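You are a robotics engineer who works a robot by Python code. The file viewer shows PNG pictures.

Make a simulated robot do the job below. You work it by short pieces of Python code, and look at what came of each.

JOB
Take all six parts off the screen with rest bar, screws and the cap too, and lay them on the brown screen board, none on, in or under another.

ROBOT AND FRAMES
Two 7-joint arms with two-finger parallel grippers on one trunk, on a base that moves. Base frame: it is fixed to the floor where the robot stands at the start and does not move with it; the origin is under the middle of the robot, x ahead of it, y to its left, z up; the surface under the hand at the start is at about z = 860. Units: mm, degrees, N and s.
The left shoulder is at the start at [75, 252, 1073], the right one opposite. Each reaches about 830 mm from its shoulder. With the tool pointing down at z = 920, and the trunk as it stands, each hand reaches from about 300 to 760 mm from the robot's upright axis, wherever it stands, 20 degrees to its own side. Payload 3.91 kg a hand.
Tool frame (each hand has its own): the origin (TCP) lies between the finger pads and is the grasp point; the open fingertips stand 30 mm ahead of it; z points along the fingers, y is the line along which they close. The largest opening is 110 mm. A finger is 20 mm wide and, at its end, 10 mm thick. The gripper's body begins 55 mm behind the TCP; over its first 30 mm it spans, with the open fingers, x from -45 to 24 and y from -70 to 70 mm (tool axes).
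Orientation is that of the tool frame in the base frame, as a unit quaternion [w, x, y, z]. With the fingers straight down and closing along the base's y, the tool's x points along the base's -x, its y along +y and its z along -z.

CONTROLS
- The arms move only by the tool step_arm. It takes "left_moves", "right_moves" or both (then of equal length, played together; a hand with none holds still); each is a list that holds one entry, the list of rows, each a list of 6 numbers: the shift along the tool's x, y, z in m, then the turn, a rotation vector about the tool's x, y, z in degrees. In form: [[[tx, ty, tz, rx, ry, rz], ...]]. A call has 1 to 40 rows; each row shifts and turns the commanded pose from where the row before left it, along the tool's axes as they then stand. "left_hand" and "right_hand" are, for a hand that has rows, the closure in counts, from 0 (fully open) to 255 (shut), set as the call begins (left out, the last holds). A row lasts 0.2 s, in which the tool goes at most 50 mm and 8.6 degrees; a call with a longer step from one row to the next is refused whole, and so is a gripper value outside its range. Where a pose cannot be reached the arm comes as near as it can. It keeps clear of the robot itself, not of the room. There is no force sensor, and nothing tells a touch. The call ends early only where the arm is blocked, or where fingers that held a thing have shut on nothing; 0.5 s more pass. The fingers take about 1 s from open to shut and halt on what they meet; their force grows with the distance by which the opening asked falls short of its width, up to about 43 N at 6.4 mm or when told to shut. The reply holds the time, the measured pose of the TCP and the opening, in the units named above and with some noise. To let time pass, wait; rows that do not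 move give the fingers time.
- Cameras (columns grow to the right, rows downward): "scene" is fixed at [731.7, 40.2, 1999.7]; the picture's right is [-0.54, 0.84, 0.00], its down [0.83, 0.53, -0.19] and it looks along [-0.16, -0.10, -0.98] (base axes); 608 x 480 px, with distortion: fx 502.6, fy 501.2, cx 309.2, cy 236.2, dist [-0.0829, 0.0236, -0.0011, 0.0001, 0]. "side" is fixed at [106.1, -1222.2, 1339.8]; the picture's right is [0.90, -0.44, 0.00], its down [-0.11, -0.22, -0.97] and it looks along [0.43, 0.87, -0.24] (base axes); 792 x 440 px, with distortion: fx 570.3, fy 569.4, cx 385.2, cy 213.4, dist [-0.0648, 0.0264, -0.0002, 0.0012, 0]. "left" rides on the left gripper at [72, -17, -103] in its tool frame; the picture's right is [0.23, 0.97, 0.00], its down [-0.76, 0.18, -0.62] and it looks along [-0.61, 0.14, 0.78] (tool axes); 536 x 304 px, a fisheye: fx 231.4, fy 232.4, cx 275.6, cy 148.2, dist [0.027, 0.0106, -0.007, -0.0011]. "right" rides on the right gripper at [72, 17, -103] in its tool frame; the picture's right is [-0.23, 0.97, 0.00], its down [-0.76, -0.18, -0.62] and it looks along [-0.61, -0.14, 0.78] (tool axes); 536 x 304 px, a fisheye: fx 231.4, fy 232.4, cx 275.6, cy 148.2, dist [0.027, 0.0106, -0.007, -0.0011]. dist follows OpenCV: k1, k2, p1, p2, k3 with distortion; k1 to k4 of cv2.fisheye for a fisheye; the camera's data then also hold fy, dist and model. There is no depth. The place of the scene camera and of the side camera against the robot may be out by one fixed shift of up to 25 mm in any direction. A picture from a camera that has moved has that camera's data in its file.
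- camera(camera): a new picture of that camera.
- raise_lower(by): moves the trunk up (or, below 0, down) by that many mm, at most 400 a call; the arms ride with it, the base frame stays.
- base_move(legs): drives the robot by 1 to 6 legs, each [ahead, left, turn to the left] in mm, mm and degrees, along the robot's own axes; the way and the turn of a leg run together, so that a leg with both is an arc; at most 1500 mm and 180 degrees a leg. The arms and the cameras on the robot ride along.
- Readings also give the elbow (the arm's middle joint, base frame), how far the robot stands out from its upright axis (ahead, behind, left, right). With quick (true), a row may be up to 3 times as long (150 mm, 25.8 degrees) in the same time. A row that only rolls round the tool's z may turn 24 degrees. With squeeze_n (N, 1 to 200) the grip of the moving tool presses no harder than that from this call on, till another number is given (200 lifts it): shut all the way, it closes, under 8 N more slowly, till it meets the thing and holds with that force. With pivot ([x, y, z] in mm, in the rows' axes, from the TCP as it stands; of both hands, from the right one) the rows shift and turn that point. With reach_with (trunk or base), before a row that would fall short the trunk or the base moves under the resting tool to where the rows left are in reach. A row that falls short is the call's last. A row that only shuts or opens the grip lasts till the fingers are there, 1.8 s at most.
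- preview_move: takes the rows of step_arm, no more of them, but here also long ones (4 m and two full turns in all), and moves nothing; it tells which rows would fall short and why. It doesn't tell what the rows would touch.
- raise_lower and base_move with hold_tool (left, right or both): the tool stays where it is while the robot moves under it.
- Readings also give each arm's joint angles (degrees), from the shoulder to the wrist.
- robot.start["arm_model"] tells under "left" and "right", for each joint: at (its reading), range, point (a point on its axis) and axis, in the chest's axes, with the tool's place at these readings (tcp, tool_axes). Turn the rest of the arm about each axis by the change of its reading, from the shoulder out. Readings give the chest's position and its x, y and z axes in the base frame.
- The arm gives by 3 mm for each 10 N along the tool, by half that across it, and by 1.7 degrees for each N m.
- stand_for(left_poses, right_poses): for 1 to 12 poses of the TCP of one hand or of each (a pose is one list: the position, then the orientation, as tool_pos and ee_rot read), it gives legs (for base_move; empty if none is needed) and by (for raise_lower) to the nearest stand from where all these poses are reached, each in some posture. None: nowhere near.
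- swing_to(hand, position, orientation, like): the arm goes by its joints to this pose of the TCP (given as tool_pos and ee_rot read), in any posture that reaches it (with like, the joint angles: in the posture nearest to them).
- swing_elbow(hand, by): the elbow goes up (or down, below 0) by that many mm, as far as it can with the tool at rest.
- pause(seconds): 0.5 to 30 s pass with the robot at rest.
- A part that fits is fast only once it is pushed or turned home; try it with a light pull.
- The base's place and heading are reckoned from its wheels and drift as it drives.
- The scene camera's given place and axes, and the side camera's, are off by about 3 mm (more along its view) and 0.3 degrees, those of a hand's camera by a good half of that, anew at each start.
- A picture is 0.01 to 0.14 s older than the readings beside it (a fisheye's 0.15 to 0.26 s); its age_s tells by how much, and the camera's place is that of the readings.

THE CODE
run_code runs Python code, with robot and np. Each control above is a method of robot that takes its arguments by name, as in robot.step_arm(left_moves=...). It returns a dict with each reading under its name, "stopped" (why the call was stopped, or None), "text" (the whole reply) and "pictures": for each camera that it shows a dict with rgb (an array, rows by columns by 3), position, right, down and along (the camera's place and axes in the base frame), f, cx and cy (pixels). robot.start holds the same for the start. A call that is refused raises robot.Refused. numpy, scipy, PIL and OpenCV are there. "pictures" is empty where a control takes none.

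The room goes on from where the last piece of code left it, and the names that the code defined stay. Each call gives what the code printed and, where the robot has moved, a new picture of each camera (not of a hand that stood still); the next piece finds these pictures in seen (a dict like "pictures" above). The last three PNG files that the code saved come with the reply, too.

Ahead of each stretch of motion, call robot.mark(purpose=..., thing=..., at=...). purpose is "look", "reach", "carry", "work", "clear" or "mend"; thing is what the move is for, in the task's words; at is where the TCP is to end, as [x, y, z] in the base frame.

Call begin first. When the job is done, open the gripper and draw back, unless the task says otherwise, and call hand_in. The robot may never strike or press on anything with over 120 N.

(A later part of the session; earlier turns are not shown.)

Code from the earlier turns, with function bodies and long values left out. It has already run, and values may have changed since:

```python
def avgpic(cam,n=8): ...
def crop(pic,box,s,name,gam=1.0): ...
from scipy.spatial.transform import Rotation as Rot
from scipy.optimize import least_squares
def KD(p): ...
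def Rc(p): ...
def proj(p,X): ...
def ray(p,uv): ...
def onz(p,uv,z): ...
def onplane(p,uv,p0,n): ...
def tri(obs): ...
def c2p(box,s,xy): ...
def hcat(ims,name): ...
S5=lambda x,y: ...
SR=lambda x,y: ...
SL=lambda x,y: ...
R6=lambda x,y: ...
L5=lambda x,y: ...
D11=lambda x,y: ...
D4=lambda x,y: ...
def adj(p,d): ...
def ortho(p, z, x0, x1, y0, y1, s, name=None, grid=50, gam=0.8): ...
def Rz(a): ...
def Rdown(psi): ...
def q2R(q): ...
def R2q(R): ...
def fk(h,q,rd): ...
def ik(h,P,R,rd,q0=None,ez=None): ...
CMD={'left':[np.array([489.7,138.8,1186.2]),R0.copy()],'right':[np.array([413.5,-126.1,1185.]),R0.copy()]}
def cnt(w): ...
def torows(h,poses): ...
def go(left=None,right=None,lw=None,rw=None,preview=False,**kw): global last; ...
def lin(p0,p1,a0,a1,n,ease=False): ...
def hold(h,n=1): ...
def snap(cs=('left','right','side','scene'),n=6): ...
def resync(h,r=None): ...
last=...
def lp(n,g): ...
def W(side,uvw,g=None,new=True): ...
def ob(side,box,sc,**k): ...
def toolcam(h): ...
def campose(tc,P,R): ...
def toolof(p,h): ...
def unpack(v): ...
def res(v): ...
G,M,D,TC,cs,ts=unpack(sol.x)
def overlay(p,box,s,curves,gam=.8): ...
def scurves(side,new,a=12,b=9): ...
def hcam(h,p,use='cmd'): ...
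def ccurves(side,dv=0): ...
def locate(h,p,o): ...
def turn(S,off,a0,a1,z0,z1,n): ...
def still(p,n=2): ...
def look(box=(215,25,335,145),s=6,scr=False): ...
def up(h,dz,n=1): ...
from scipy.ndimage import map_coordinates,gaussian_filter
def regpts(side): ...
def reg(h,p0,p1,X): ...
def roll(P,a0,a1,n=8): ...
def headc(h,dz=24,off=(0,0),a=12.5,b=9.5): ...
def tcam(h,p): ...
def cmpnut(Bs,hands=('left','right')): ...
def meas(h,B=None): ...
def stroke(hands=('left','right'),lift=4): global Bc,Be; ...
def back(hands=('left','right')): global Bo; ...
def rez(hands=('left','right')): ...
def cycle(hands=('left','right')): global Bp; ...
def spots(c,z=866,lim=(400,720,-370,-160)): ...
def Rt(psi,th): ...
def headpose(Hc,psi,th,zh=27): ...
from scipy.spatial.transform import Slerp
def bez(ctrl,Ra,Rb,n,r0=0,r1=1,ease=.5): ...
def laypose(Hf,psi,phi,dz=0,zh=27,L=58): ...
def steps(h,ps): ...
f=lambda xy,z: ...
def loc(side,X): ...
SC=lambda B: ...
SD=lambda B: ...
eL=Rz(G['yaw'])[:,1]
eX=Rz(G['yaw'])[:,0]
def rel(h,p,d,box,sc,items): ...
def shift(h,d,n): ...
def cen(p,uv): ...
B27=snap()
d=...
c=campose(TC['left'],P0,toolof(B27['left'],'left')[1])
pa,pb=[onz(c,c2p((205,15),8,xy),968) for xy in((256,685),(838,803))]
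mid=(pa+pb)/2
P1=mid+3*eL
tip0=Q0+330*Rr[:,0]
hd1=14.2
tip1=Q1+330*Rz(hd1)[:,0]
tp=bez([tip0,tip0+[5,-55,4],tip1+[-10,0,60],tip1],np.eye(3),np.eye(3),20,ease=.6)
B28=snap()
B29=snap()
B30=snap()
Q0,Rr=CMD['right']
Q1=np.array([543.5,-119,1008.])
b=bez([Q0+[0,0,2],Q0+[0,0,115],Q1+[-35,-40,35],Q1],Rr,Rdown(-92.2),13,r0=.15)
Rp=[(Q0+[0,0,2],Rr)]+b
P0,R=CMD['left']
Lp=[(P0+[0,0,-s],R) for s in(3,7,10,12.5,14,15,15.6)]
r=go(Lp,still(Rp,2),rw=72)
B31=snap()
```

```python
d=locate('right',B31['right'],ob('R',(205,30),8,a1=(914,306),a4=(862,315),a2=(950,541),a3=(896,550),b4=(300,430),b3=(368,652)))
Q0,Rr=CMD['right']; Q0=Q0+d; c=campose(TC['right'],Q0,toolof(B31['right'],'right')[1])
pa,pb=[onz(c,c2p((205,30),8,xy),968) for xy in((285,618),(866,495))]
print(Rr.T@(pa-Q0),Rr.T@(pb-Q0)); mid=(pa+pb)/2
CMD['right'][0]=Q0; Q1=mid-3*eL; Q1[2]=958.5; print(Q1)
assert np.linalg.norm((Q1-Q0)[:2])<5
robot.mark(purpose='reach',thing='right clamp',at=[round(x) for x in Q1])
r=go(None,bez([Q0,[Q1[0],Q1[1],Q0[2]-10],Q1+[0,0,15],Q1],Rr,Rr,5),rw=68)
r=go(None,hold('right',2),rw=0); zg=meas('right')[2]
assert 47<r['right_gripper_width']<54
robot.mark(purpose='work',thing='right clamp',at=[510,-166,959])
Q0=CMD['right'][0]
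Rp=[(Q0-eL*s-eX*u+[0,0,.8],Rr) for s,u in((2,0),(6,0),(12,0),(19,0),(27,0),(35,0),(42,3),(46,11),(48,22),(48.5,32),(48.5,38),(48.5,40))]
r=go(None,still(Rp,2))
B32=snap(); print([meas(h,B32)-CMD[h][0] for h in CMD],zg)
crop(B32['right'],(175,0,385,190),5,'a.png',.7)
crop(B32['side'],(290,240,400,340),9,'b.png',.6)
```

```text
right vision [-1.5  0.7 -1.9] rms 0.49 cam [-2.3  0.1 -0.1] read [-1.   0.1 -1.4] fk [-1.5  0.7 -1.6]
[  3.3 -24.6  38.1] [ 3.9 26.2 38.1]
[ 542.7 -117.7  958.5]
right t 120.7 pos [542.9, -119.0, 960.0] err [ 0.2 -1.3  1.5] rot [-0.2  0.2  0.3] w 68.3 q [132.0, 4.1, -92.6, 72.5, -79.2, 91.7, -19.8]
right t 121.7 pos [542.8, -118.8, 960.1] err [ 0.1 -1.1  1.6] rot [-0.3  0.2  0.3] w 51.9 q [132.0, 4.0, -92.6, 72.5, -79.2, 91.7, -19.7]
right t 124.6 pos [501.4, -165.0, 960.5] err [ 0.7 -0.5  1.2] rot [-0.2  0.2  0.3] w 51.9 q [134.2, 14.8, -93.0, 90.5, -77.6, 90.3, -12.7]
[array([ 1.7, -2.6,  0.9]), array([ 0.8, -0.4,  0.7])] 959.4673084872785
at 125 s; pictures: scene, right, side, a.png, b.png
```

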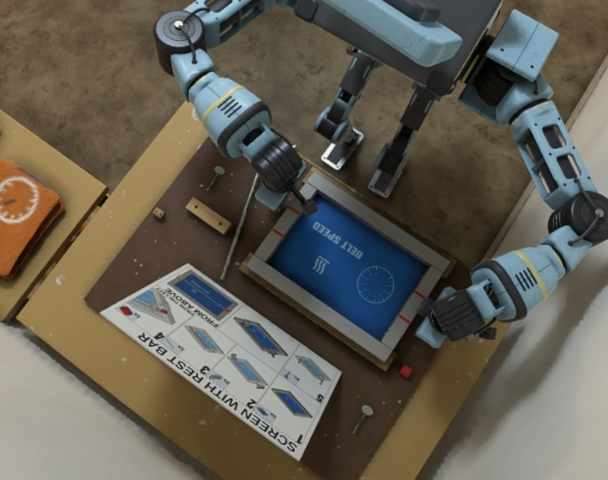

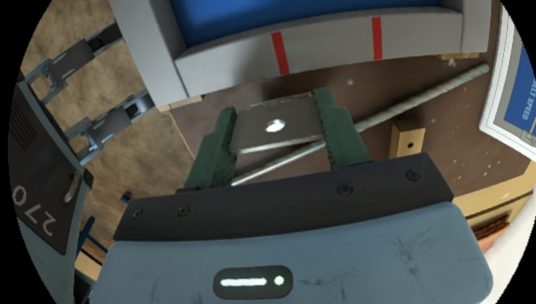

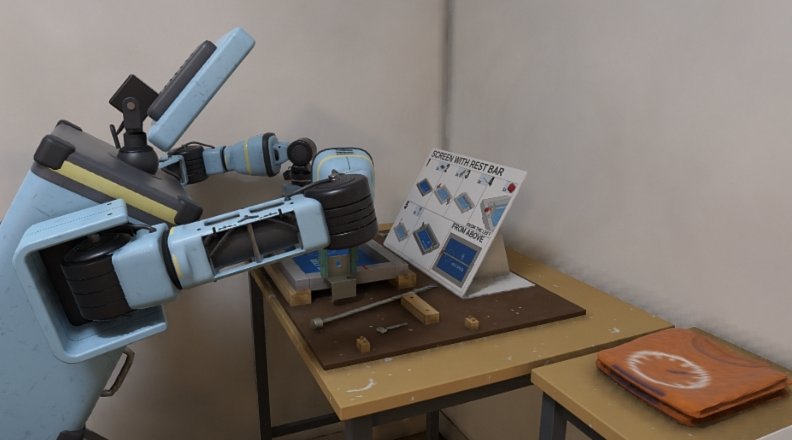

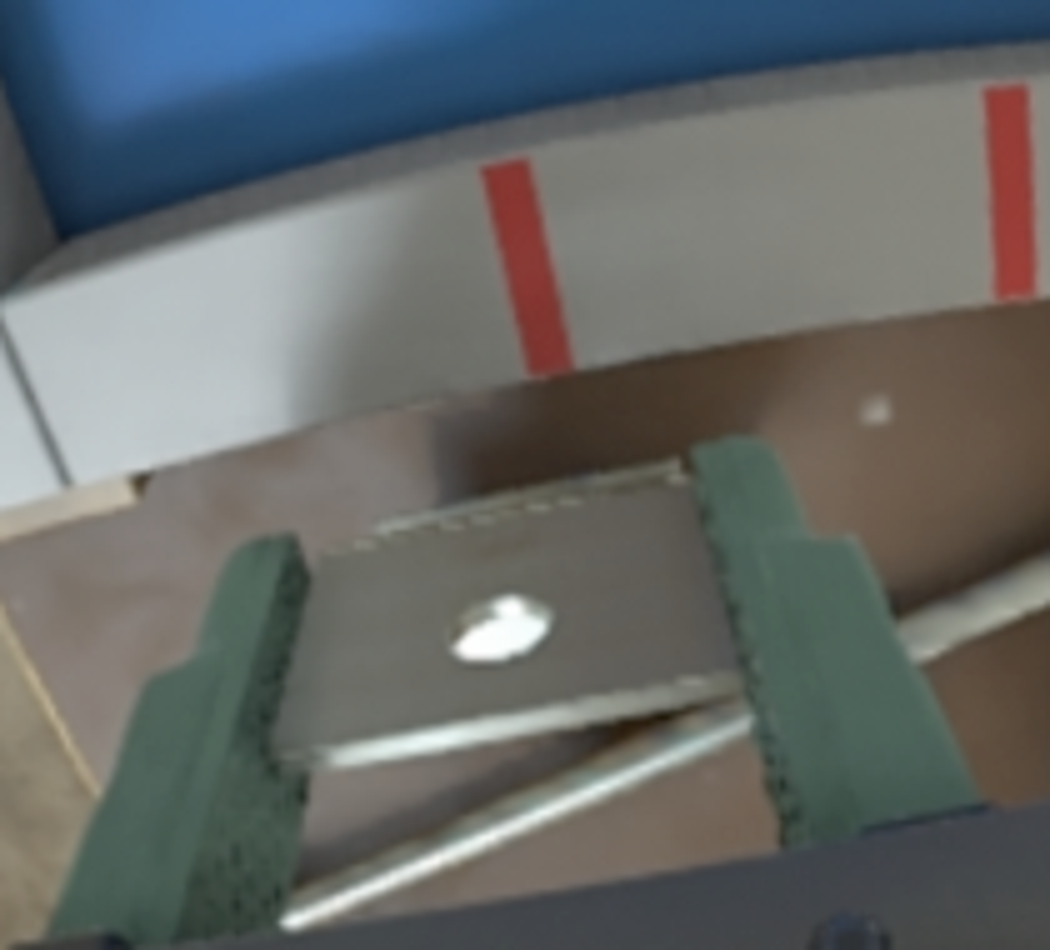

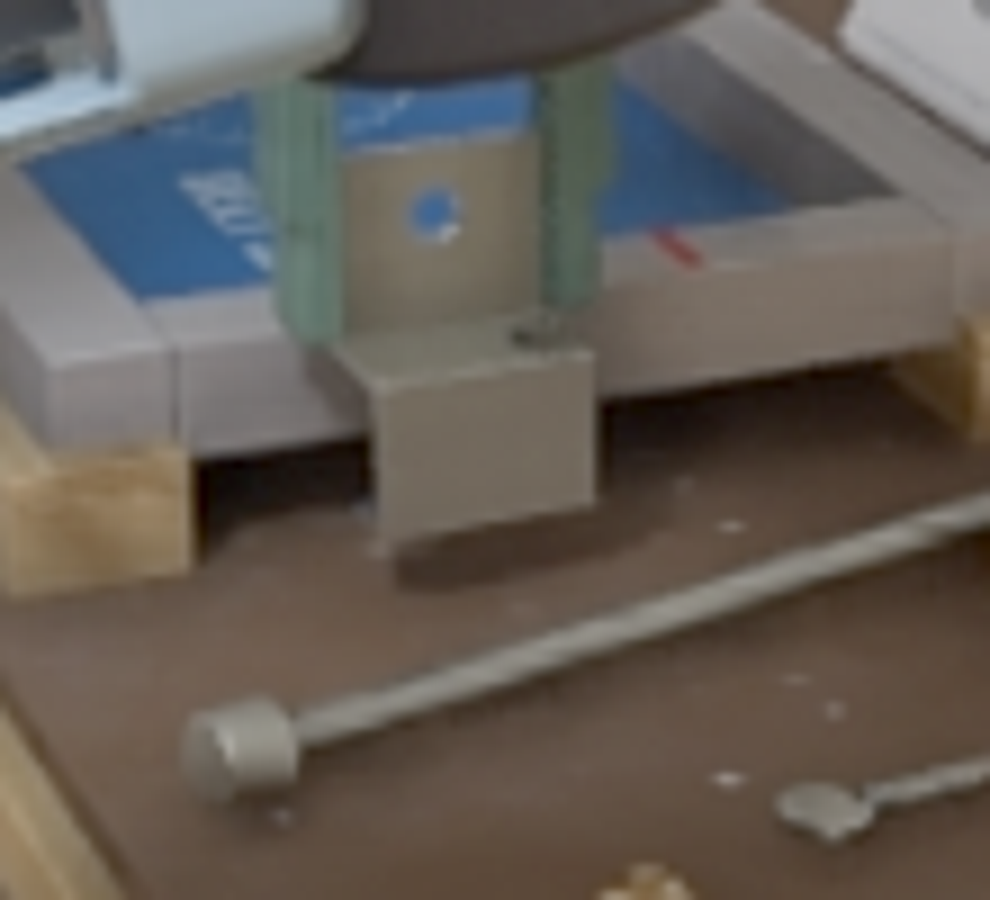

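```python
ct=tcam('right',B32['right'])
J=[onz(ct,c2p((175,0),5,xy),73) for xy in((378,530),(680,462))]; print(J,onz(ct,c2p((175,0),5,(520,725)),-9))
jaw=np.mean([j[0] for j in J])-onz(ct,c2p((175,0),5,(520,725)),-9)[0]+31.7; print('jaw reaches',jaw)
print(ik('left',np.array([540,225,1080.]),Rdown(-92.6),last))
if jaw>18:
    robot.mark(purpose='carry',thing='right clamp',at=[501,-165,945])
    Q0,Rr=CMD['right']
    r=go(None,still([(Q0+[0,0,-s],Rr) for s in(4,9,12.5,14.5,15.6)],1))
    B33=snap(); print([meas(h,B33)-CMD[h][0] for h in CMD])
    hcat([crop(B['side'],(310,250,380,330),9,None,.6) for B in(B32,B33)],'b.png')
```

```text
[array([-14.3, -25.7,  73. ]), array([-13.1,  26.9,  73. ])] [ 0.9  1.8 -9. ]
jaw reaches 17.10662697993801
(array([ 142.3,   53. ,  -86.4,   83.2,  100.6, -111.3,  -59.9]), 0.0, array([ 284.9,  353.8, 1153.5]))
at 125 s; pictures: none, as the robot has not moved
```

```python
B32=snap(n=16); ct=tcam('right',B32['right'])
def prof(p,y0,y1,z,xs):
    o=[]
    for y in np.linspace(y0,y1,25):
        u=proj(p,np.stack([xs,np.full(len(xs),y),np.full(len(xs),z)],1)); o.append(np.stack([map_coordinates(p['rgb'][...,k].astype(float),[u[:,1],u[:,0]],order=3) for k in range(3)],1))
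    return np.mean(o,0)
xs=np.arange(-19,-9,.5)
for x,v in zip(xs,prof(ct,-8,8,73,xs)): print(x,v,'x at z38.5: %.1f'%(72+(x-72)*(38.5+103.3)/(73+103.3)))
xs=np.arange(-3,6,.5)
for x,v in zip(xs,prof(ct,-8,8,-8.5,xs)): print(x,v)
crop(B32['right'],(225,80,335,160),11,'a.png',.8)
P,R=toolof(B32['right'],'right'); P=meas('right',B32)
def clampcurves(P,R,x0,jl,yy=(-26,26)):
    pr=[(x0+1.5,-8.5),(x0+1.5,39),(x0-32,39),(x0-32,72),(x0-35+jl,72),(x0-35+jl,75),(x0-35,75),(x0-35,36),(x0-1.5,36),(x0-1.5,-8.5),(x0+1.5,-8.5)]
    return [P+np.array([[x,y,z] for x,z in pr])@R.T for y in yy]
hcat([crop(B32['side'],(320,268,362,312),16,None,.55),overlay(SD(B32),(320,268,362,312),16,clampcurves(P,R,1,20.5),.55)],'b.png')
```

```text
-19.0 [62.4 60.8 53.8] x at z38.5: -1.2
-18.5 [62.4 60.9 53.7] x at z38.5: -0.8
-18.0 [63.5 62.2 54.5] x at z38.5: -0.4
-17.5 [66.9 65.7 57.4] x at z38.5: 0.0
-17.0 [71.8 70.8 61.6] x at z38.5: 0.4
-16.5 [74.2 73.3 63.5] x at z38.5: 0.8
-16.0 [70.7 69.8 59.6] x at z38.5: 1.2
-15.5 [64.8 64.  53.6] x at z38.5: 1.6
-15.0 [62.7 62.1 51.6] x at z38.5: 2.0
-14.5 [64.6 64.2 54.1] x at z38.5: 2.4
-14.0 [65.9 65.6 55.9] x at z38.5: 2.8
-13.5 [63.4 62.6 53.4] x at z38.5: 3.2
-13.0 [56.4 54.6 46.1] x at z38.5: 3.6
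-12.5 [45.9 43.  35.3] x at z38.5: 4.0
-12.0 [35.  30.9 23.9] x at z38.5: 4.4
-11.5 [27.3 22.2 15.8] x at z38.5: 4.8
-11.0 [24.4 18.6 12.7] x at z38.5: 5.2
-10.5 [24.8 18.5 13. ] x at z38.5: 5.6
-10.0 [25.9 19.3 14. ] x at z38.5: 6.0
-9.5 [26.6 19.8 14.5] x at z38.5: 6.4
-3.0 [59.2 53.6 48.8]
-2.5 [59.9 54.  48.7]
-2.0 [59.5 54.5 48.3]
-1.5 [67.7 64.9 58. ]
-1.0 [95.9 96.9 89.6]
-0.5 [136.2 141.9 134.5]
0.0 [165.7 175.6 168.3]
0.5 [175.2 187.4 180.3]
1.0 [171.5 184.  176.9]
1.5 [152.3 163.  155.7]
2.0 [117.3 125.  117.7]
2.5 [82.7 87.2 80.2]
3.0 [65.5 67.7 61.2]
3.5 [64.4 65.1 59. ]
4.0 [66.3 66.5 60.4]
4.5 [66.8 67.  60.9]
5.0 [67.1 67.3 61.1]
5.5 [67.5 67.6 61.5]
at 125 s; pictures: a.png, b.png
```

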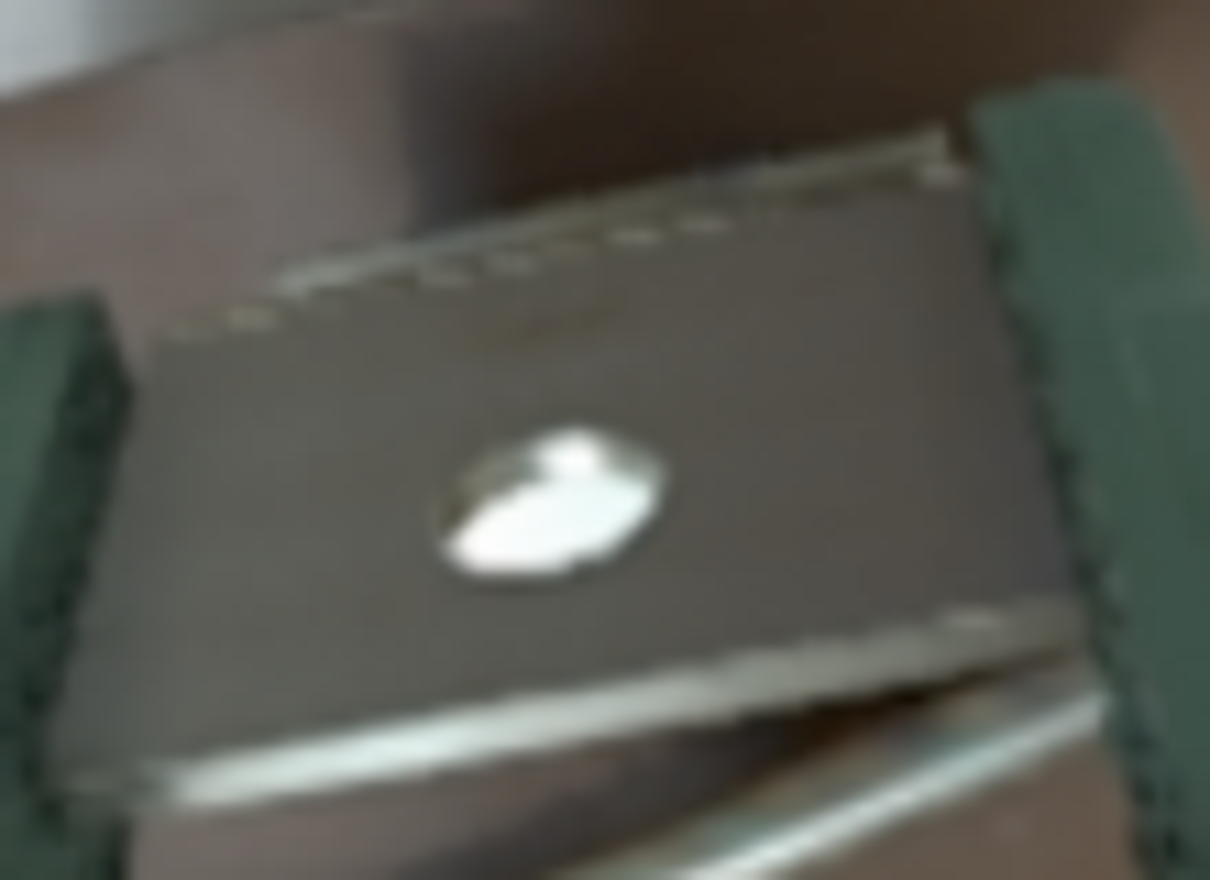

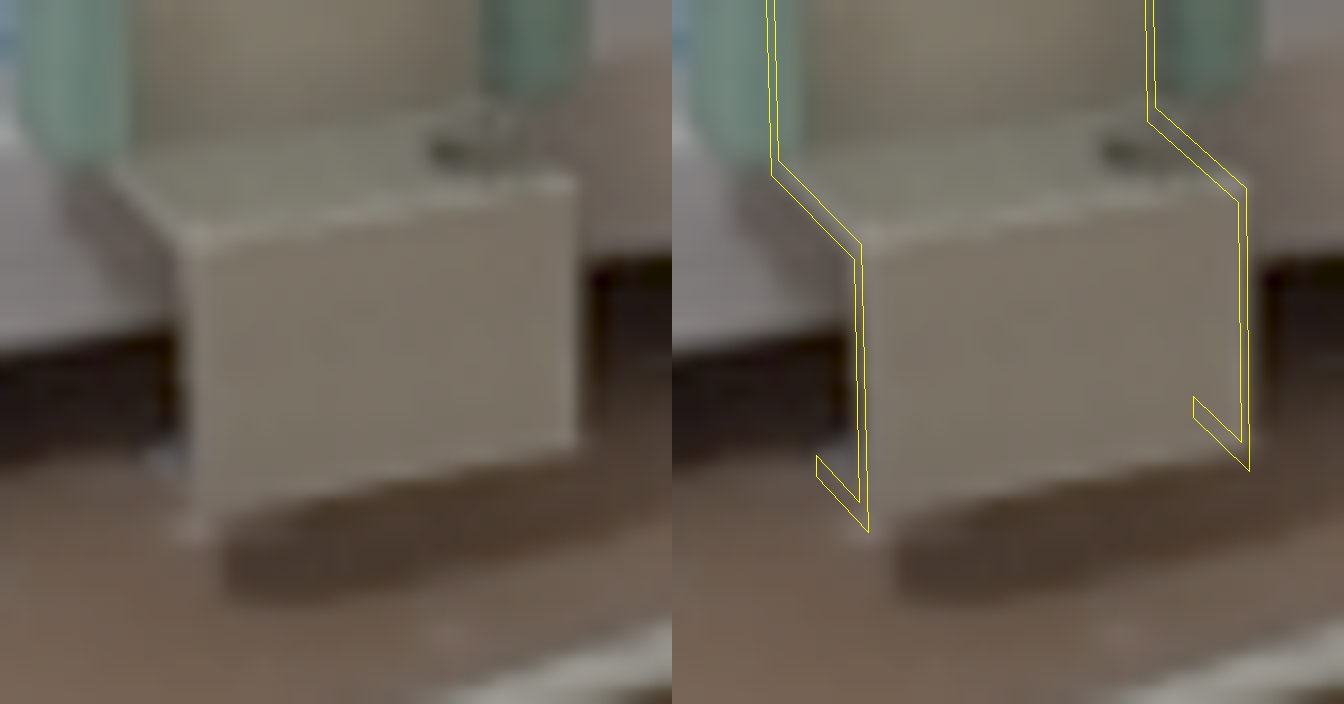

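```python
robot.mark(purpose='carry',thing='clamps',at=[501,-165,943])
Q0,Rr=CMD['right']; P0,R=CMD['left']; zl=meas('left',B32)[2]; zr=meas('right',B32)[2]
r=go([(P0+[0,0,-s],R) for s in(.5,1,1.5)],still([(Q0+[0,0,-s],Rr) for s in(4,9,13,15.5,17,17.6)],1))
B33=snap(); print([meas(h,B33)-CMD[h][0] for h in CMD],meas('left',B33)[2]-zl,meas('right',B33)[2]-zr)
hcat([crop(B['side'],(310,250,380,330),9,None,.6) for B in(B32,B33)],'b.png')
hcat([crop(B['left'],(195,0,365,170),4,None,.6) for B in(B32,B33)],'a.png')
print([reg('left',B32['left'],B33['left'],X) for X in regpts('L')])
```

```text
left t 126.1 pos [563.5, 241.5, 943.5] err [ 3.  -1.7  1.3] rot [-0.2  0.2  0.3] w 51.8 q [129.4, 56.6, -91.0, 86.0, 94.1, -95.8, -62.5]
right t 126.1 pos [502.2, -164.2, 942.0] err [1.5 0.3 0.3] rot [-0.2  0.2  0.3] w 51.9 q [132.6, 14.8, -94.0, 91.0, -79.2, 89.0, -12.4]
[array([ 1.7, -1.7,  0.5]), array([ 0.9, -0.1, -0.1])] -1.8993781163915173 -18.37939146033807
[None, array([-0. , -0. , -0.5])]
at 126 s; pictures: scene, right, side, b.png, a.png
```

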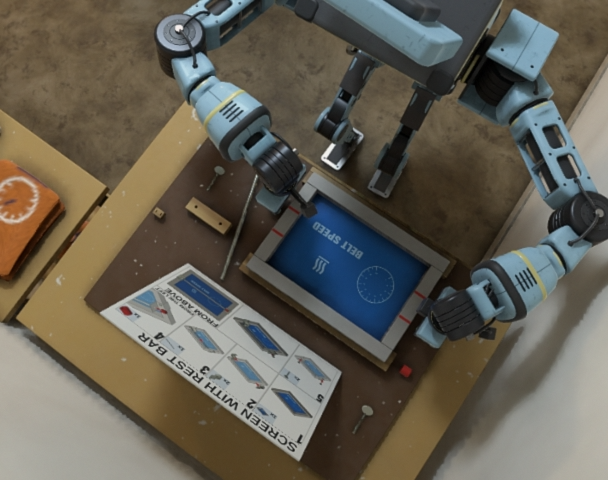

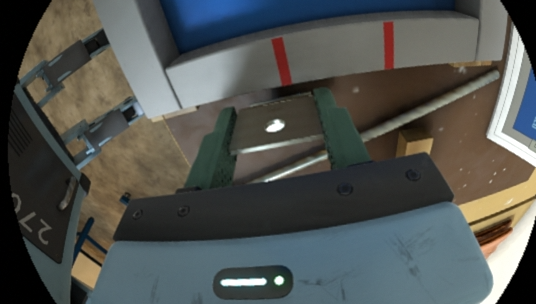

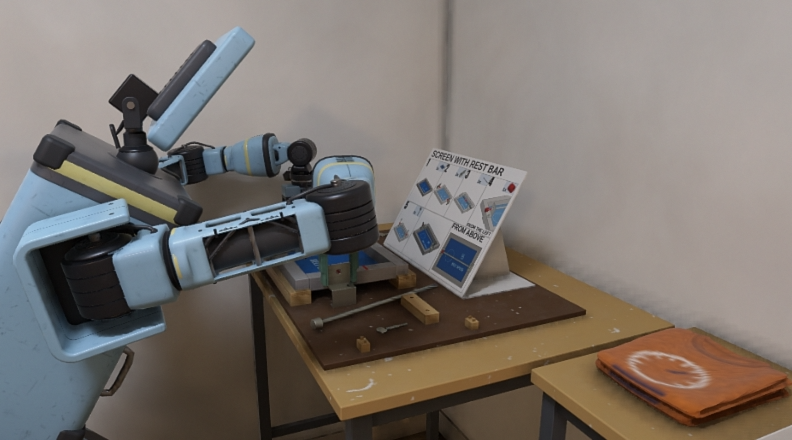

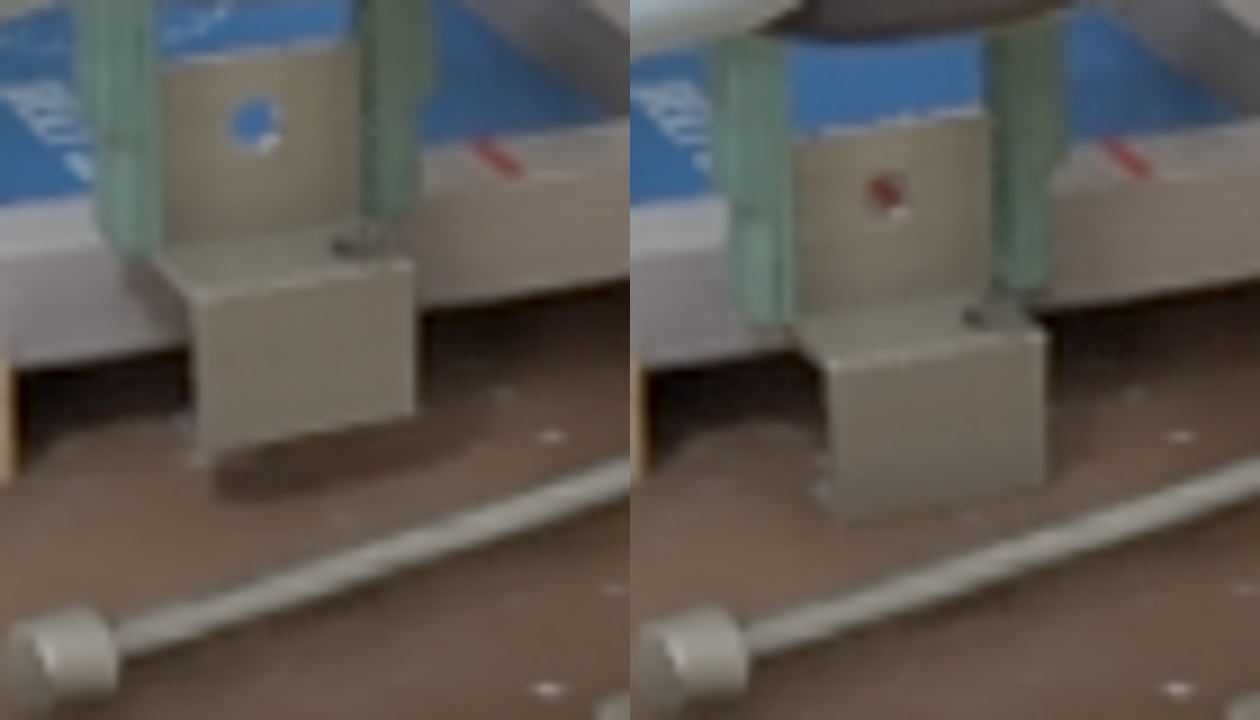

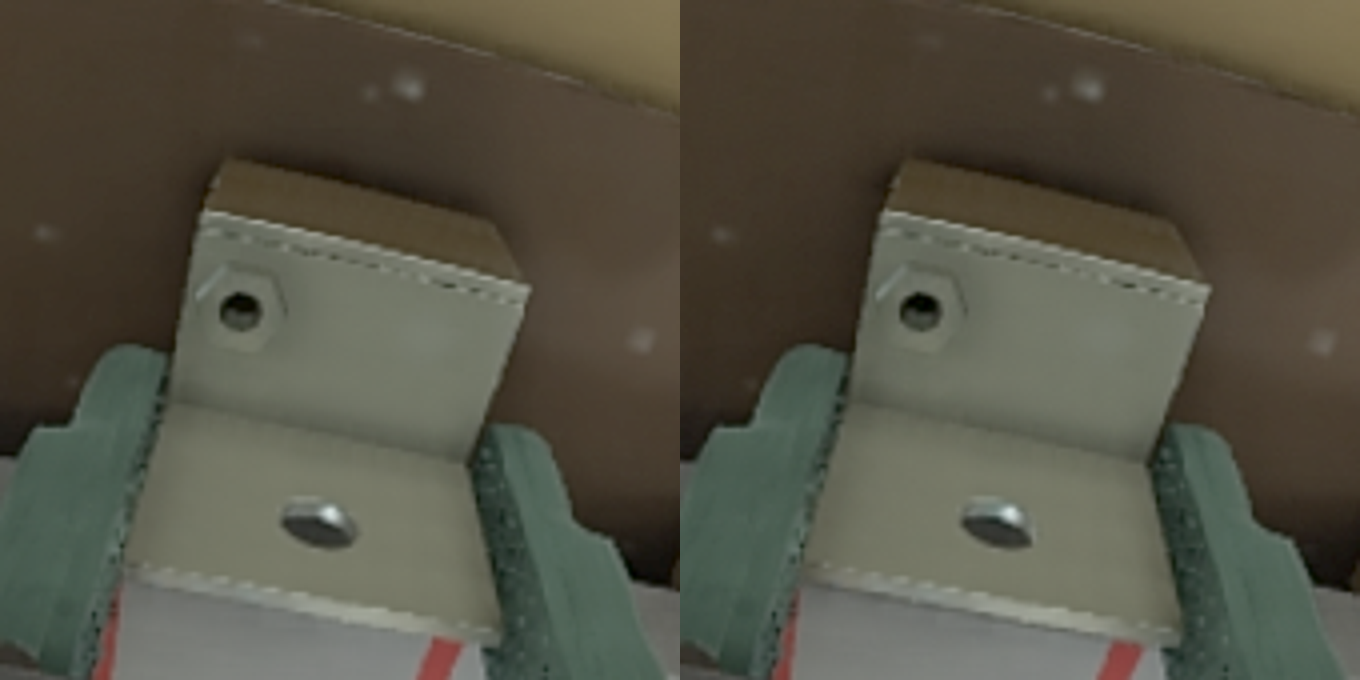

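```python
robot.mark(purpose='clear',thing='clamps',at=[480,-190,1075])
r=go(hold('left',2),hold('right',2),lw=78,rw=78)
B34=snap()
hcat([crop(B['left'],(195,0,365,190),4,None,.6) for B in(B33,B34)],'a.png')
hcat([crop(B['right'],(195,30,365,190),4,None,.7) for B in(B33,B34)],'b.png')
```

```text
left t 127.3 pos [563.5, 241.5, 943.5] err [ 3.  -1.7  1.3] rot [-0.2  0.2  0.3] w 77.8 q [129.4, 56.5, -91.0, 86.0, 94.1, -95.8, -62.6]
right t 127.3 pos [501.1, -165.2, 941.7] err [ 0.4 -0.7  0. ] rot [-0.2  0.2  0.3] w 77.5 q [132.7, 14.9, -94.0, 91.2, -79.1, 89.0, -12.3]
at 127 s; pictures: scene, right, left, side, a.png, b.png
```

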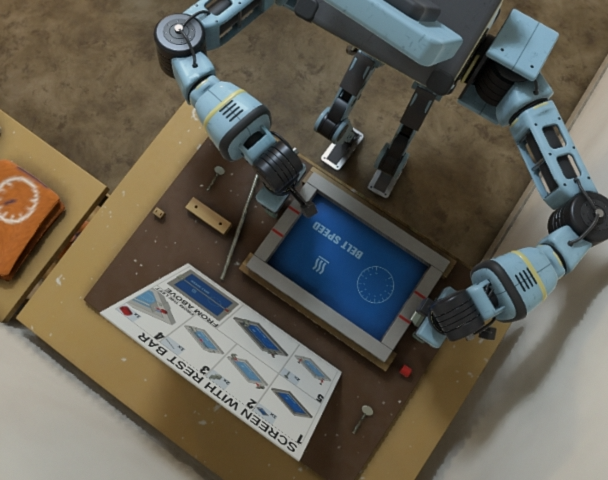

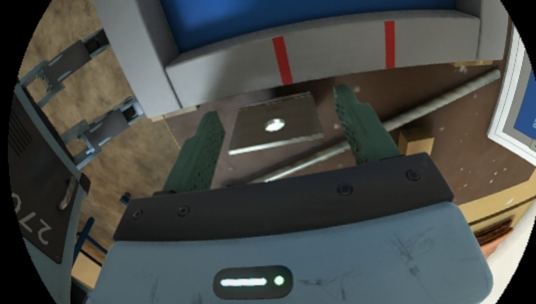

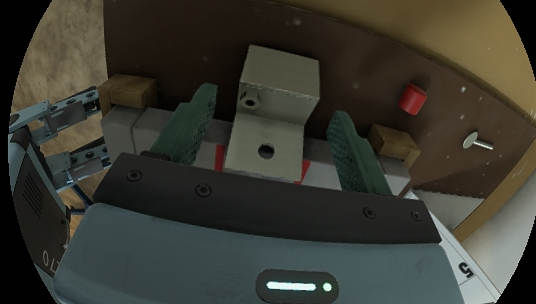

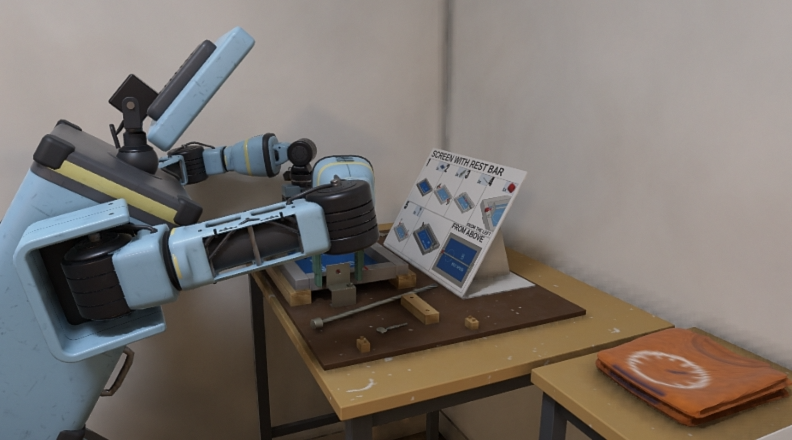

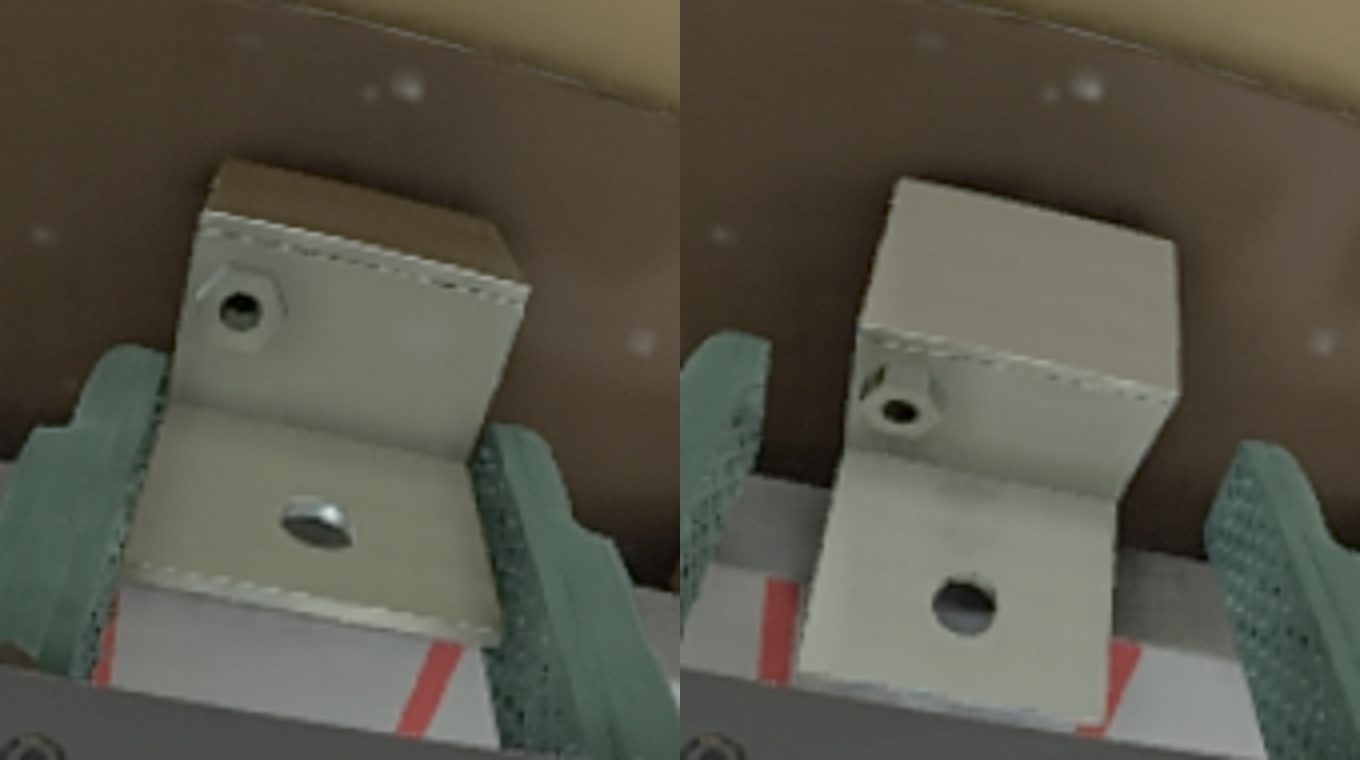

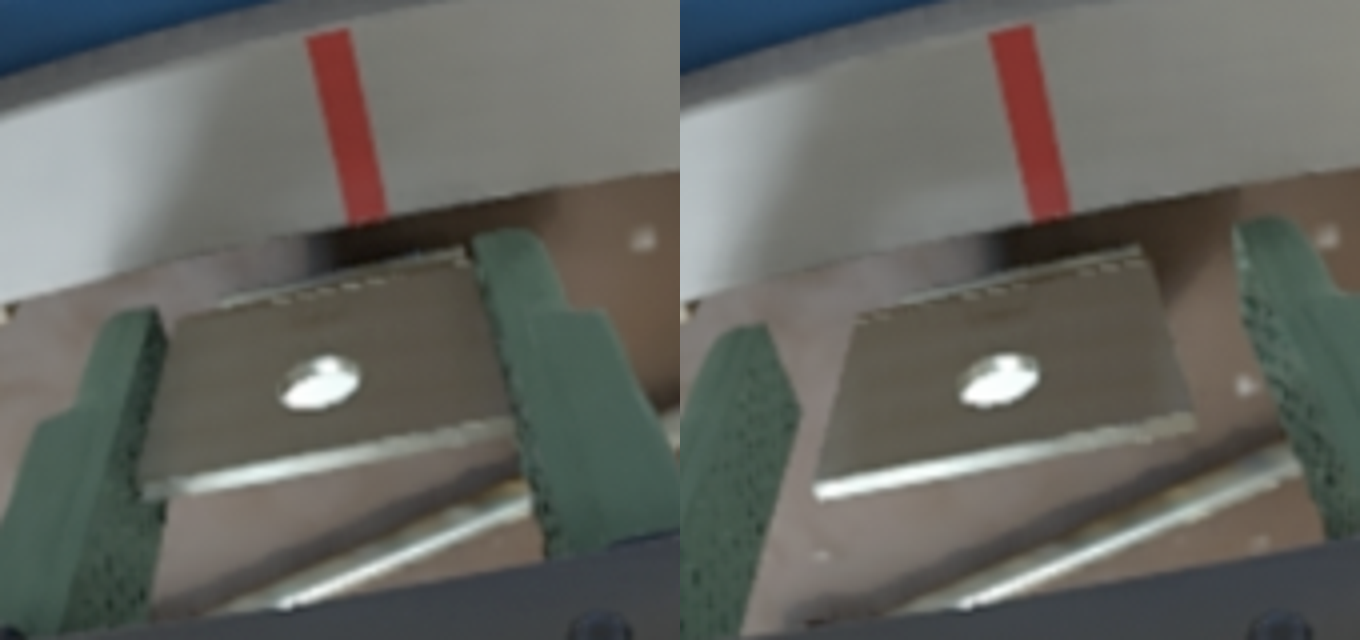

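```python
c=hcam('left',B34['left'],'m'); PT=toolof(B34['left'],'left')[0]; print(PT,meas('left',B34))
# clamp frame: origin at jaw tip, axes (along frame x, outward, up)
cp=np.array([[-26,21.8,.5],[26,21.8,.5],[-26,21.5,37.7],[26,21.5,37.7],[-26,-11.7,38],[26,-11.7,38],[-26,-12.5,83],[26,-12.5,83]])
def cpose(v): return v[:3],Rz(v[3])@Rot.from_euler('x',v[4],degrees=True).as_matrix()
def fitc(c,xy):
    U=np.array([c2p((195,0),4,q) for q in xy])
    s=least_squares(lambda v:(proj(c,cpose(v)[0]+cp@cpose(v)[1].T)-U).ravel(),[562,252,870,-2.6,10]); print(s.x,np.sqrt(np.mean(s.fun**2))); return s.x
v0=fitc(hcam('left',B33['left'],'m'),[(227,159),(490,222),(202,213),(530,290),(170,402),(468,462),(123,570),(501,637)])
v1=fitc(c,[(x-680,y) for x,y in[(900,178),(1175,242),(858,325),(1180,393),(843,452),(1118,500),(797,675),(1107,720)]])
J1,RC1=cpose(v1); corner=J1+RC1@[0,21.8,38]; print('corner',corner)
Rg=Rt(v1[3]-90,20); Pg=corner+Rg@[-4,0,-12]; print('grip',Pg,[RC1.T@(Pg+Rg@[x,0,30]-J1) for x in(-10,10)])
J2=np.array([622,263,J1[2]]); RC2=Rz(-92.6)@Rot.from_euler('x',67,degrees=True).as_matrix()
Pf=J2+RC2@RC1.T@(Pg-J1); Rf=RC2@RC1.T@Rg; print('final',Pf,np.round(Rf,2).tolist())
for n,q in[('tip',[10,0,30]),('tip',[-10,0,30]),('body',[-24,70,-55]),('box',[-45,0,-55]),('wrist',[0,0,-190])]: print(n,Pg+Rg@q,Pf+Rf@q)
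print(J2+cp@RC2.T)
for P,R in((Pg,Rg),(Pf,Rf)):
    for ez in(None,1050,1100,1150): print(ez,*ik('left',P,R,last,ez=ez))
```

```text
[561.2 241.6 941.7] [562.2 241.2 942.7]
[562.  250.9 866.1  -2.4   0.4] 0.30642868177794924
[561.7 251.  865.2  -2.   24. ] 0.5335192064314586
corner [561.9 255.5 908.8]
grip [561.9 255.8 921.4] [array([-0. , -0.8, 34.8]), array([-0. , 13.6, 20.9])]
final [587.2 264.6 909.6] [[0.92, -0.05, 0.39], [-0.04, -1.0, -0.02], [0.39, 0.0, -0.92]]
tip [561.9 254.9 889.8] [608.1 263.6 885.9]
tip [561.2 236.2 896.7] [589.7 264.5 878.1]
body [631.7 249.6 981.3] [540.5 196.6 950.8]
box [561.1 232.4 988.5] [524.3 267.4 942.6]
wrist [ 564.2  320.8 1100. ] [ 513.   268.  1084.5]
[[631.2 288.6 885.5]
 [628.9 236.7 885.5]
 [596.9 290.2 899.7]
 [594.5 238.2 899.7]
 [583.7 290.8 869.3]
 [581.3 238.8 869.3]
 [542.  292.7 886.1]
 [539.6 240.7 886.1]]
None [122.8  61.1 -87.   78.2 109.  -88.8 -74.3] 0.0 [ 262.7  382.9 1078. ]
1050 [111.9  60.  -70.2  78.2 102.2 -94.5 -72.7] 0.0 [ 265.5  380.2 1050.2]
1100 [ 131.6   60.8 -100.3   78.2  114.5  -84.5  -76. ] 0.0 [ 261.7  382.2 1099.9]
1150 [ 149.2   56.7 -128.4   78.2  127.9  -75.3  -81.7] 0.0 [ 263.8  371.2 1149.6]
None [ 123.9   66.8  -90.8   97.6   79.7  -70.9 -149.8] 0.0 [ 234.1  400.3 1078.1]
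1050 [ 110.7   66.1  -73.8   97.6   75.5  -76.5 -151.1] 0.0 [ 235.5  398.8 1050.2]
1100 [ 134.1   66.3 -104.1   97.6   83.   -66.6 -149.1] 0.0 [ 234.   399.1 1099.9]
1150 [ 153.6   61.8 -130.9   97.6   91.   -56.3 -148.5] 0.0 [ 236.4  388.7 1149.7]
at 127 s; pictures: none, as the robot has not moved
```

```python
CMD['left'][0]=np.array([562.2,241.3,942.6]); P0,R=CMD['left']
J1=np.array([562.2,252,869.7]); RC1=Rz(-2.2)@Rot.from_euler('x',24,degrees=True).as_matrix()
Rrel=Rdown(-90); prel=np.array([0,14,52.])
Pg=J1+RC1@prel; Rg=RC1@Rrel
reach=bez([P0,Pg],R,Rg,5)
J2=np.array([630,263,873.5])
pr=np.array([(0,0),(21.8,0),(21.8,38),(-14.6,35),(-14.6,83)]); pl=np.vstack([a+(b-a)*t for a,b in zip(pr,pr[1:]) for t in np.linspace(0,1,12)])
cl=np.array([[x,y,z] for x in(-26,0,26) for y,z in pl]+[[x,y,z] for x in(-41,41) for y in(3,25) for z in np.arange(22,108,8)]+[[x,y,107] for x in(-70,0,70) for y in(-31,38)])
n=16; carry=[]
for i,(J,_) in enumerate(bez([J1,J1+[0,22,55],J2+[0,14,50],J2],R,R,n,ease=.3)):
    s=np.clip((i-1)/(n-4),0,1); RC=Rz(-2.2-90.3*s)@Rot.from_euler('x',24+43*s,degrees=True).as_matrix()
    X=J+cl@RC.T; gap=np.hypot(np.clip(X[:,1]-214,0,None),np.clip(X[:,2]-921,0,None)).min(); capd=np.linalg.norm(X-[681,260,881],axis=1).min()
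    carry.append((J+RC@prel,RC@Rrel)); q,e,el=ik('left',*carry[-1],last); print(J,'frame %.0f cap %.0f low %.0f'%(gap,capd,X[:,2].min()),'elbow %.0f'%el[1],e)
go(reach+carry,preview=True); print(steps('left',reach+carry))
robot.mark(purpose='mend',thing='left clamp',at=[round(x) for x in Pg])
r=go(still(reach,1)); print(r['left_elbow'],r['stands out'])
B35=snap(); print(meas('left',B35)-CMD['left'][0])
overlay(hcam('left',B35['left']),(195,30,365,190),6,[J1+np.array([[x,y,z] for y,z in pr])@RC1.T for x in(-26,26)],.6).save('a.png')
```

```text
[562.6 255.  877. ] frame 4 cap 81 low 877 elbow 345 0.0
[564.1 258.  884.4] frame 10 cap 81 low 884 elbow 345 0.0
[566.7 260.9 891.4] frame 10 cap 83 low 891 elbow 347 0.0
[570.5 263.7 897.8] frame 11 cap 84 low 898 elbow 351 0.0
[575.6 266.2 903.2] frame 12 cap 83 low 903 elbow 357 0.0
[581.8 268.3 907.4] frame 13 cap 79 low 907 elbow 364 0.0
[588.7 269.9 910. ] frame 14 cap 76 low 910 elbow 372 0.0
[596.1 271.  911. ] frame 14 cap 72 low 911 elbow 382 0.0
[603.5 271.5 910.3] frame 14 cap 68 low 910 elbow 393 0.0
[610.4 271.4 908. ] frame 13 cap 64 low 908 elbow 403 0.0
[616.6 270.8 904.2] frame 11 cap 60 low 904 elbow 413 0.0
[621.7 269.7 899.2] frame 5 cap 58 low 899 elbow 421 0.0
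[625.5 268.3 893.4] frame 0 cap 56 low 893 elbow 427 0.0
[628.1 266.7 886.9] frame 0 cap 51 low 887 elbow 431 0.0
[629.6 264.8 880.2] frame 0 cap 47 low 880 elbow 430 0.0
[630.  263.  873.5] frame 0 cap 44 low 874 elbow 430 0.0
every row is in reach
(np.float64(9.8), np.float64(8.3))
left t 128.8 pos [562.0, 244.7, 922.3] err [ 0.1  1.1 -0.6] rot [0.1 0.2 0. ] w 77.8 q [131.4, 50.6, -100.0, 92.0, 77.3, -102.5, -53.0]
[308.4, 345.6, 1106.4] [617.0, 309.0, 563.0, 369.0]
[-0.   0.4  0.4]
at 129 s; pictures: scene, left, side, a.png
```

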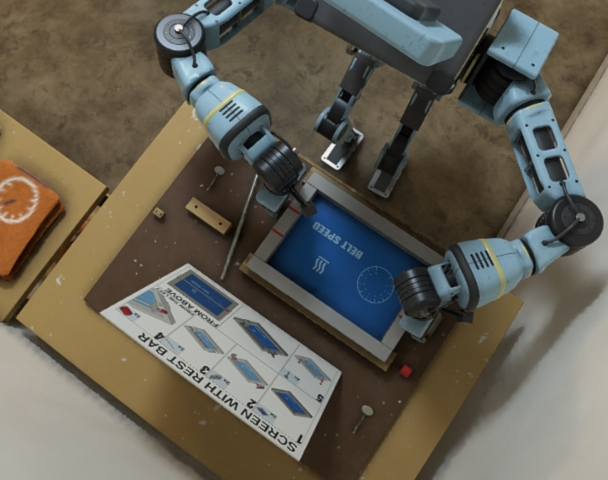

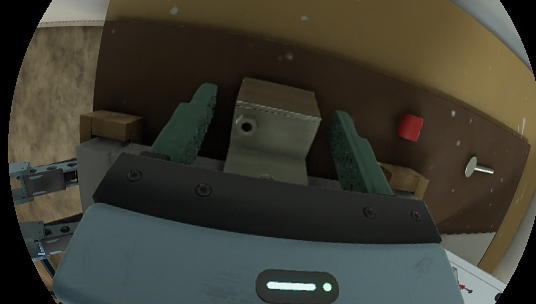

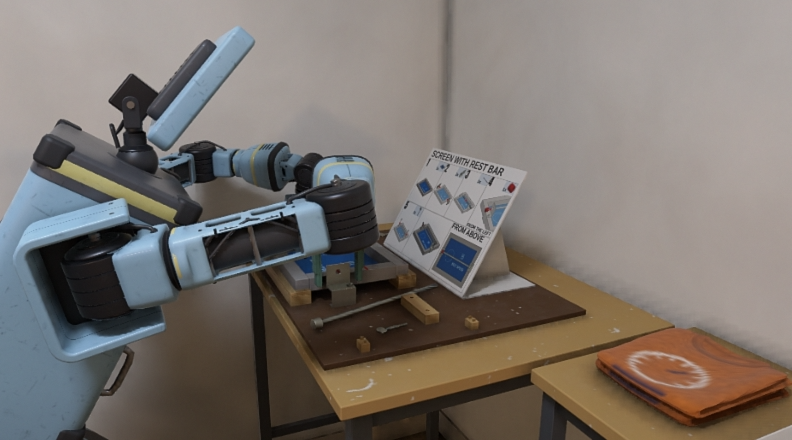

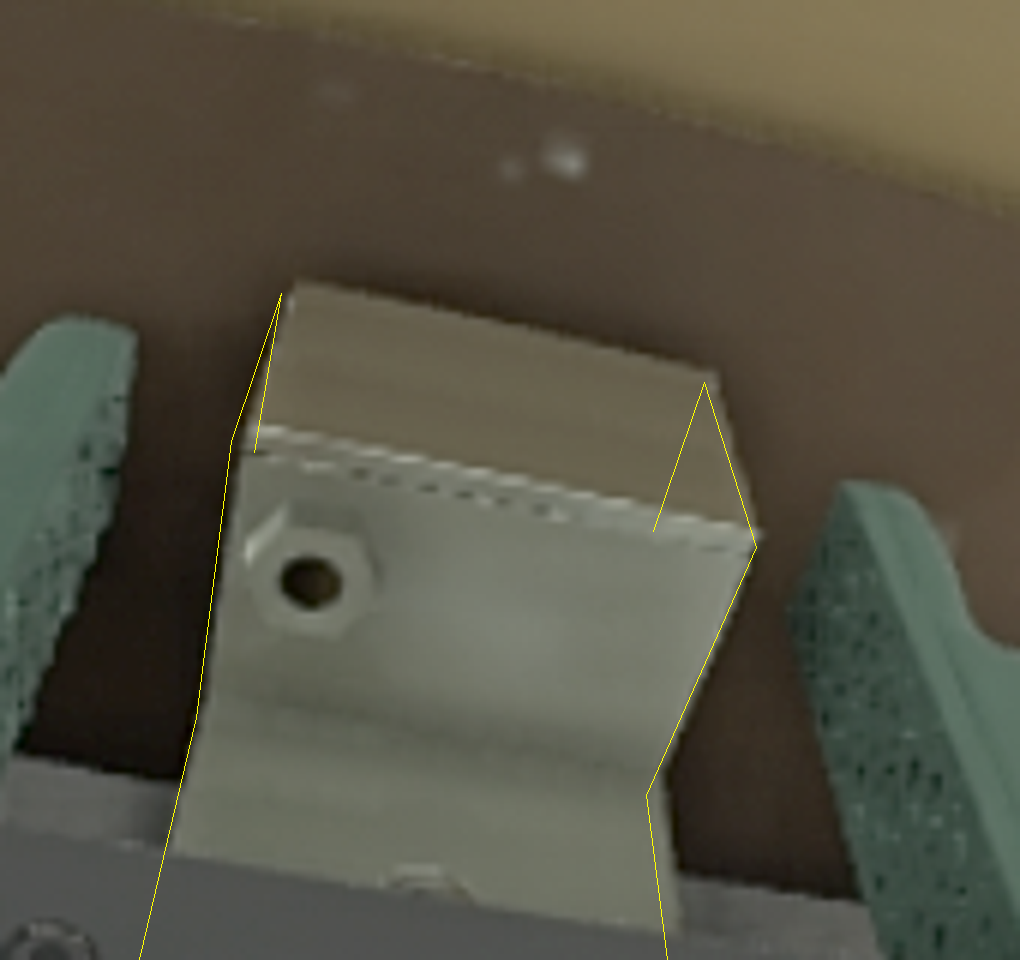

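```python
J1=np.array([563.2,252.8,869.7]); corner=J1+RC1@[0,21.8,38]
Rg=Rt(-92.2,21); Pg=corner+Rg@[-4,0,-12.5]; Rrel=RC1.T@Rg; prel=RC1.T@(Pg-J1)
P0,R=CMD['left']; sl=Slerp([0,1],Rot.from_matrix([R,Rg])); t0=P0+R[:,2]*20; t1=Pg+Rg[:,2]*20
reach=[(t0+(t1-t0)*t-sl(t).as_matrix()[:,2]*20,sl(t).as_matrix()) for t in np.arange(1,7)/6]
tl=lambda w:np.array([[x,y*(w/2+(10 if z>8 else 15)),z] for x in(-11,11) for y in(-1,1) for z in np.arange(30,-56,-5)]+[[x,y,-55] for x in(-24,24) for y in(-70,0,70)]+[[-45,y,-55] for y in(-20,20)]+[[90,-17,-95]])
cl=np.array([[x,y,z] for x in(-26,0,26) for y,z in pl])
fg=lambda X:np.hypot(np.clip(X[:,1]-214,0,None),np.clip(X[:,2]-921,0,None)).min()
for P,R_ in reach:
    X=P+tl(78)@R_.T; print('reach',P,'frame %.0f low %.0f'%(fg(X),X[:,2].min()),'elbow %.0f'%ik('left',P,R_,last,ez=1085)[2][1])
J2=np.array([630,263,873.]); carry=[]
for i,(J,_) in enumerate(bez([J1,J1+[0,22,55],J2+[0,8,50],J2],R,R,n,ease=.3)):
    s=np.clip((i-1)/(n-4),0,1); RC=Rz(-2.2-90.3*s)@Rot.from_euler('x',24+43*s,degrees=True).as_matrix()
    P,R_=J+RC@prel,RC@Rrel; carry.append((P,R_)); X=np.vstack([J+cl@RC.T,P+tl(52)@R_.T])
    print(J,'frame %.0f cap %.0f low %.0f tips %.0f'%(fg(X),np.linalg.norm(X-[681,260,881],axis=1).min(),X[:,2].min(),(P+tl(52)@R_.T)[:,2].min()),'elbow %.0f'%ik('left',P,R_,last,ez=1085)[2][1])
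print('open',fg(P+tl(60)@R_.T)); go(reach+carry,preview=True); print(steps('left',reach+carry))
```

```text
reach [562.1 245.9 924.3] frame 19 low 892 elbow 355
reach [562.4 248.3 925.4] frame 22 low 894 elbow 362
reach [562.6 250.8 926.2] frame 24 low 896 elbow 369
reach [562.9 253.2 926.6] frame 23 low 896 elbow 375
reach [563.1 255.7 926.6] frame 22 low 895 elbow 379
reach [563.4 258.  926.4] frame 21 low 894 elbow 382
[563.6 255.7 877. ] frame 5 cap 84 low 877 tips 902 elbow 382
[565.  258.6 884.4] frame 10 cap 85 low 884 tips 909 elbow 381
[567.6 261.3 891.4] frame 10 cap 85 low 891 tips 916 elbow 372
[571.4 263.8 897.8] frame 11 cap 85 low 898 tips 923 elbow 365
[576.4 265.8 903.1] frame 11 cap 82 low 903 tips 928 elbow 359
[582.5 267.4 907.2] frame 12 cap 79 low 907 tips 932 elbow 355
[589.3 268.6 909.8] frame 13 cap 75 low 910 tips 935 elbow 353
[596.6 269.1 910.7] frame 12 cap 72 low 911 tips 935 elbow 354
[603.9 269.3 910. ] frame 12 cap 68 low 910 tips 933 elbow 357
[610.7 269.  907.6] frame 11 cap 64 low 908 tips 929 elbow 363
[616.8 268.3 903.8] frame 10 cap 61 low 904 tips 923 elbow 370
[621.8 267.4 898.8] frame 11 cap 58 low 899 tips 916 elbow 378
[625.6 266.4 892.9] frame 13 cap 55 low 893 tips 908 elbow 387
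[628.2 265.2 886.4] frame 12 cap 51 low 886 tips 899 elbow 396
[629.6 264.1 879.7] frame 11 cap 47 low 880 tips 893 elbow 395
[630. 263. 873.] frame 9 cap 44 low 873 tips 886 elbow 395
open 5.036501844680117
every row is in reach
(np.float64(9.2), np.float64(8.3))
at 129 s; pictures: scene, side
```

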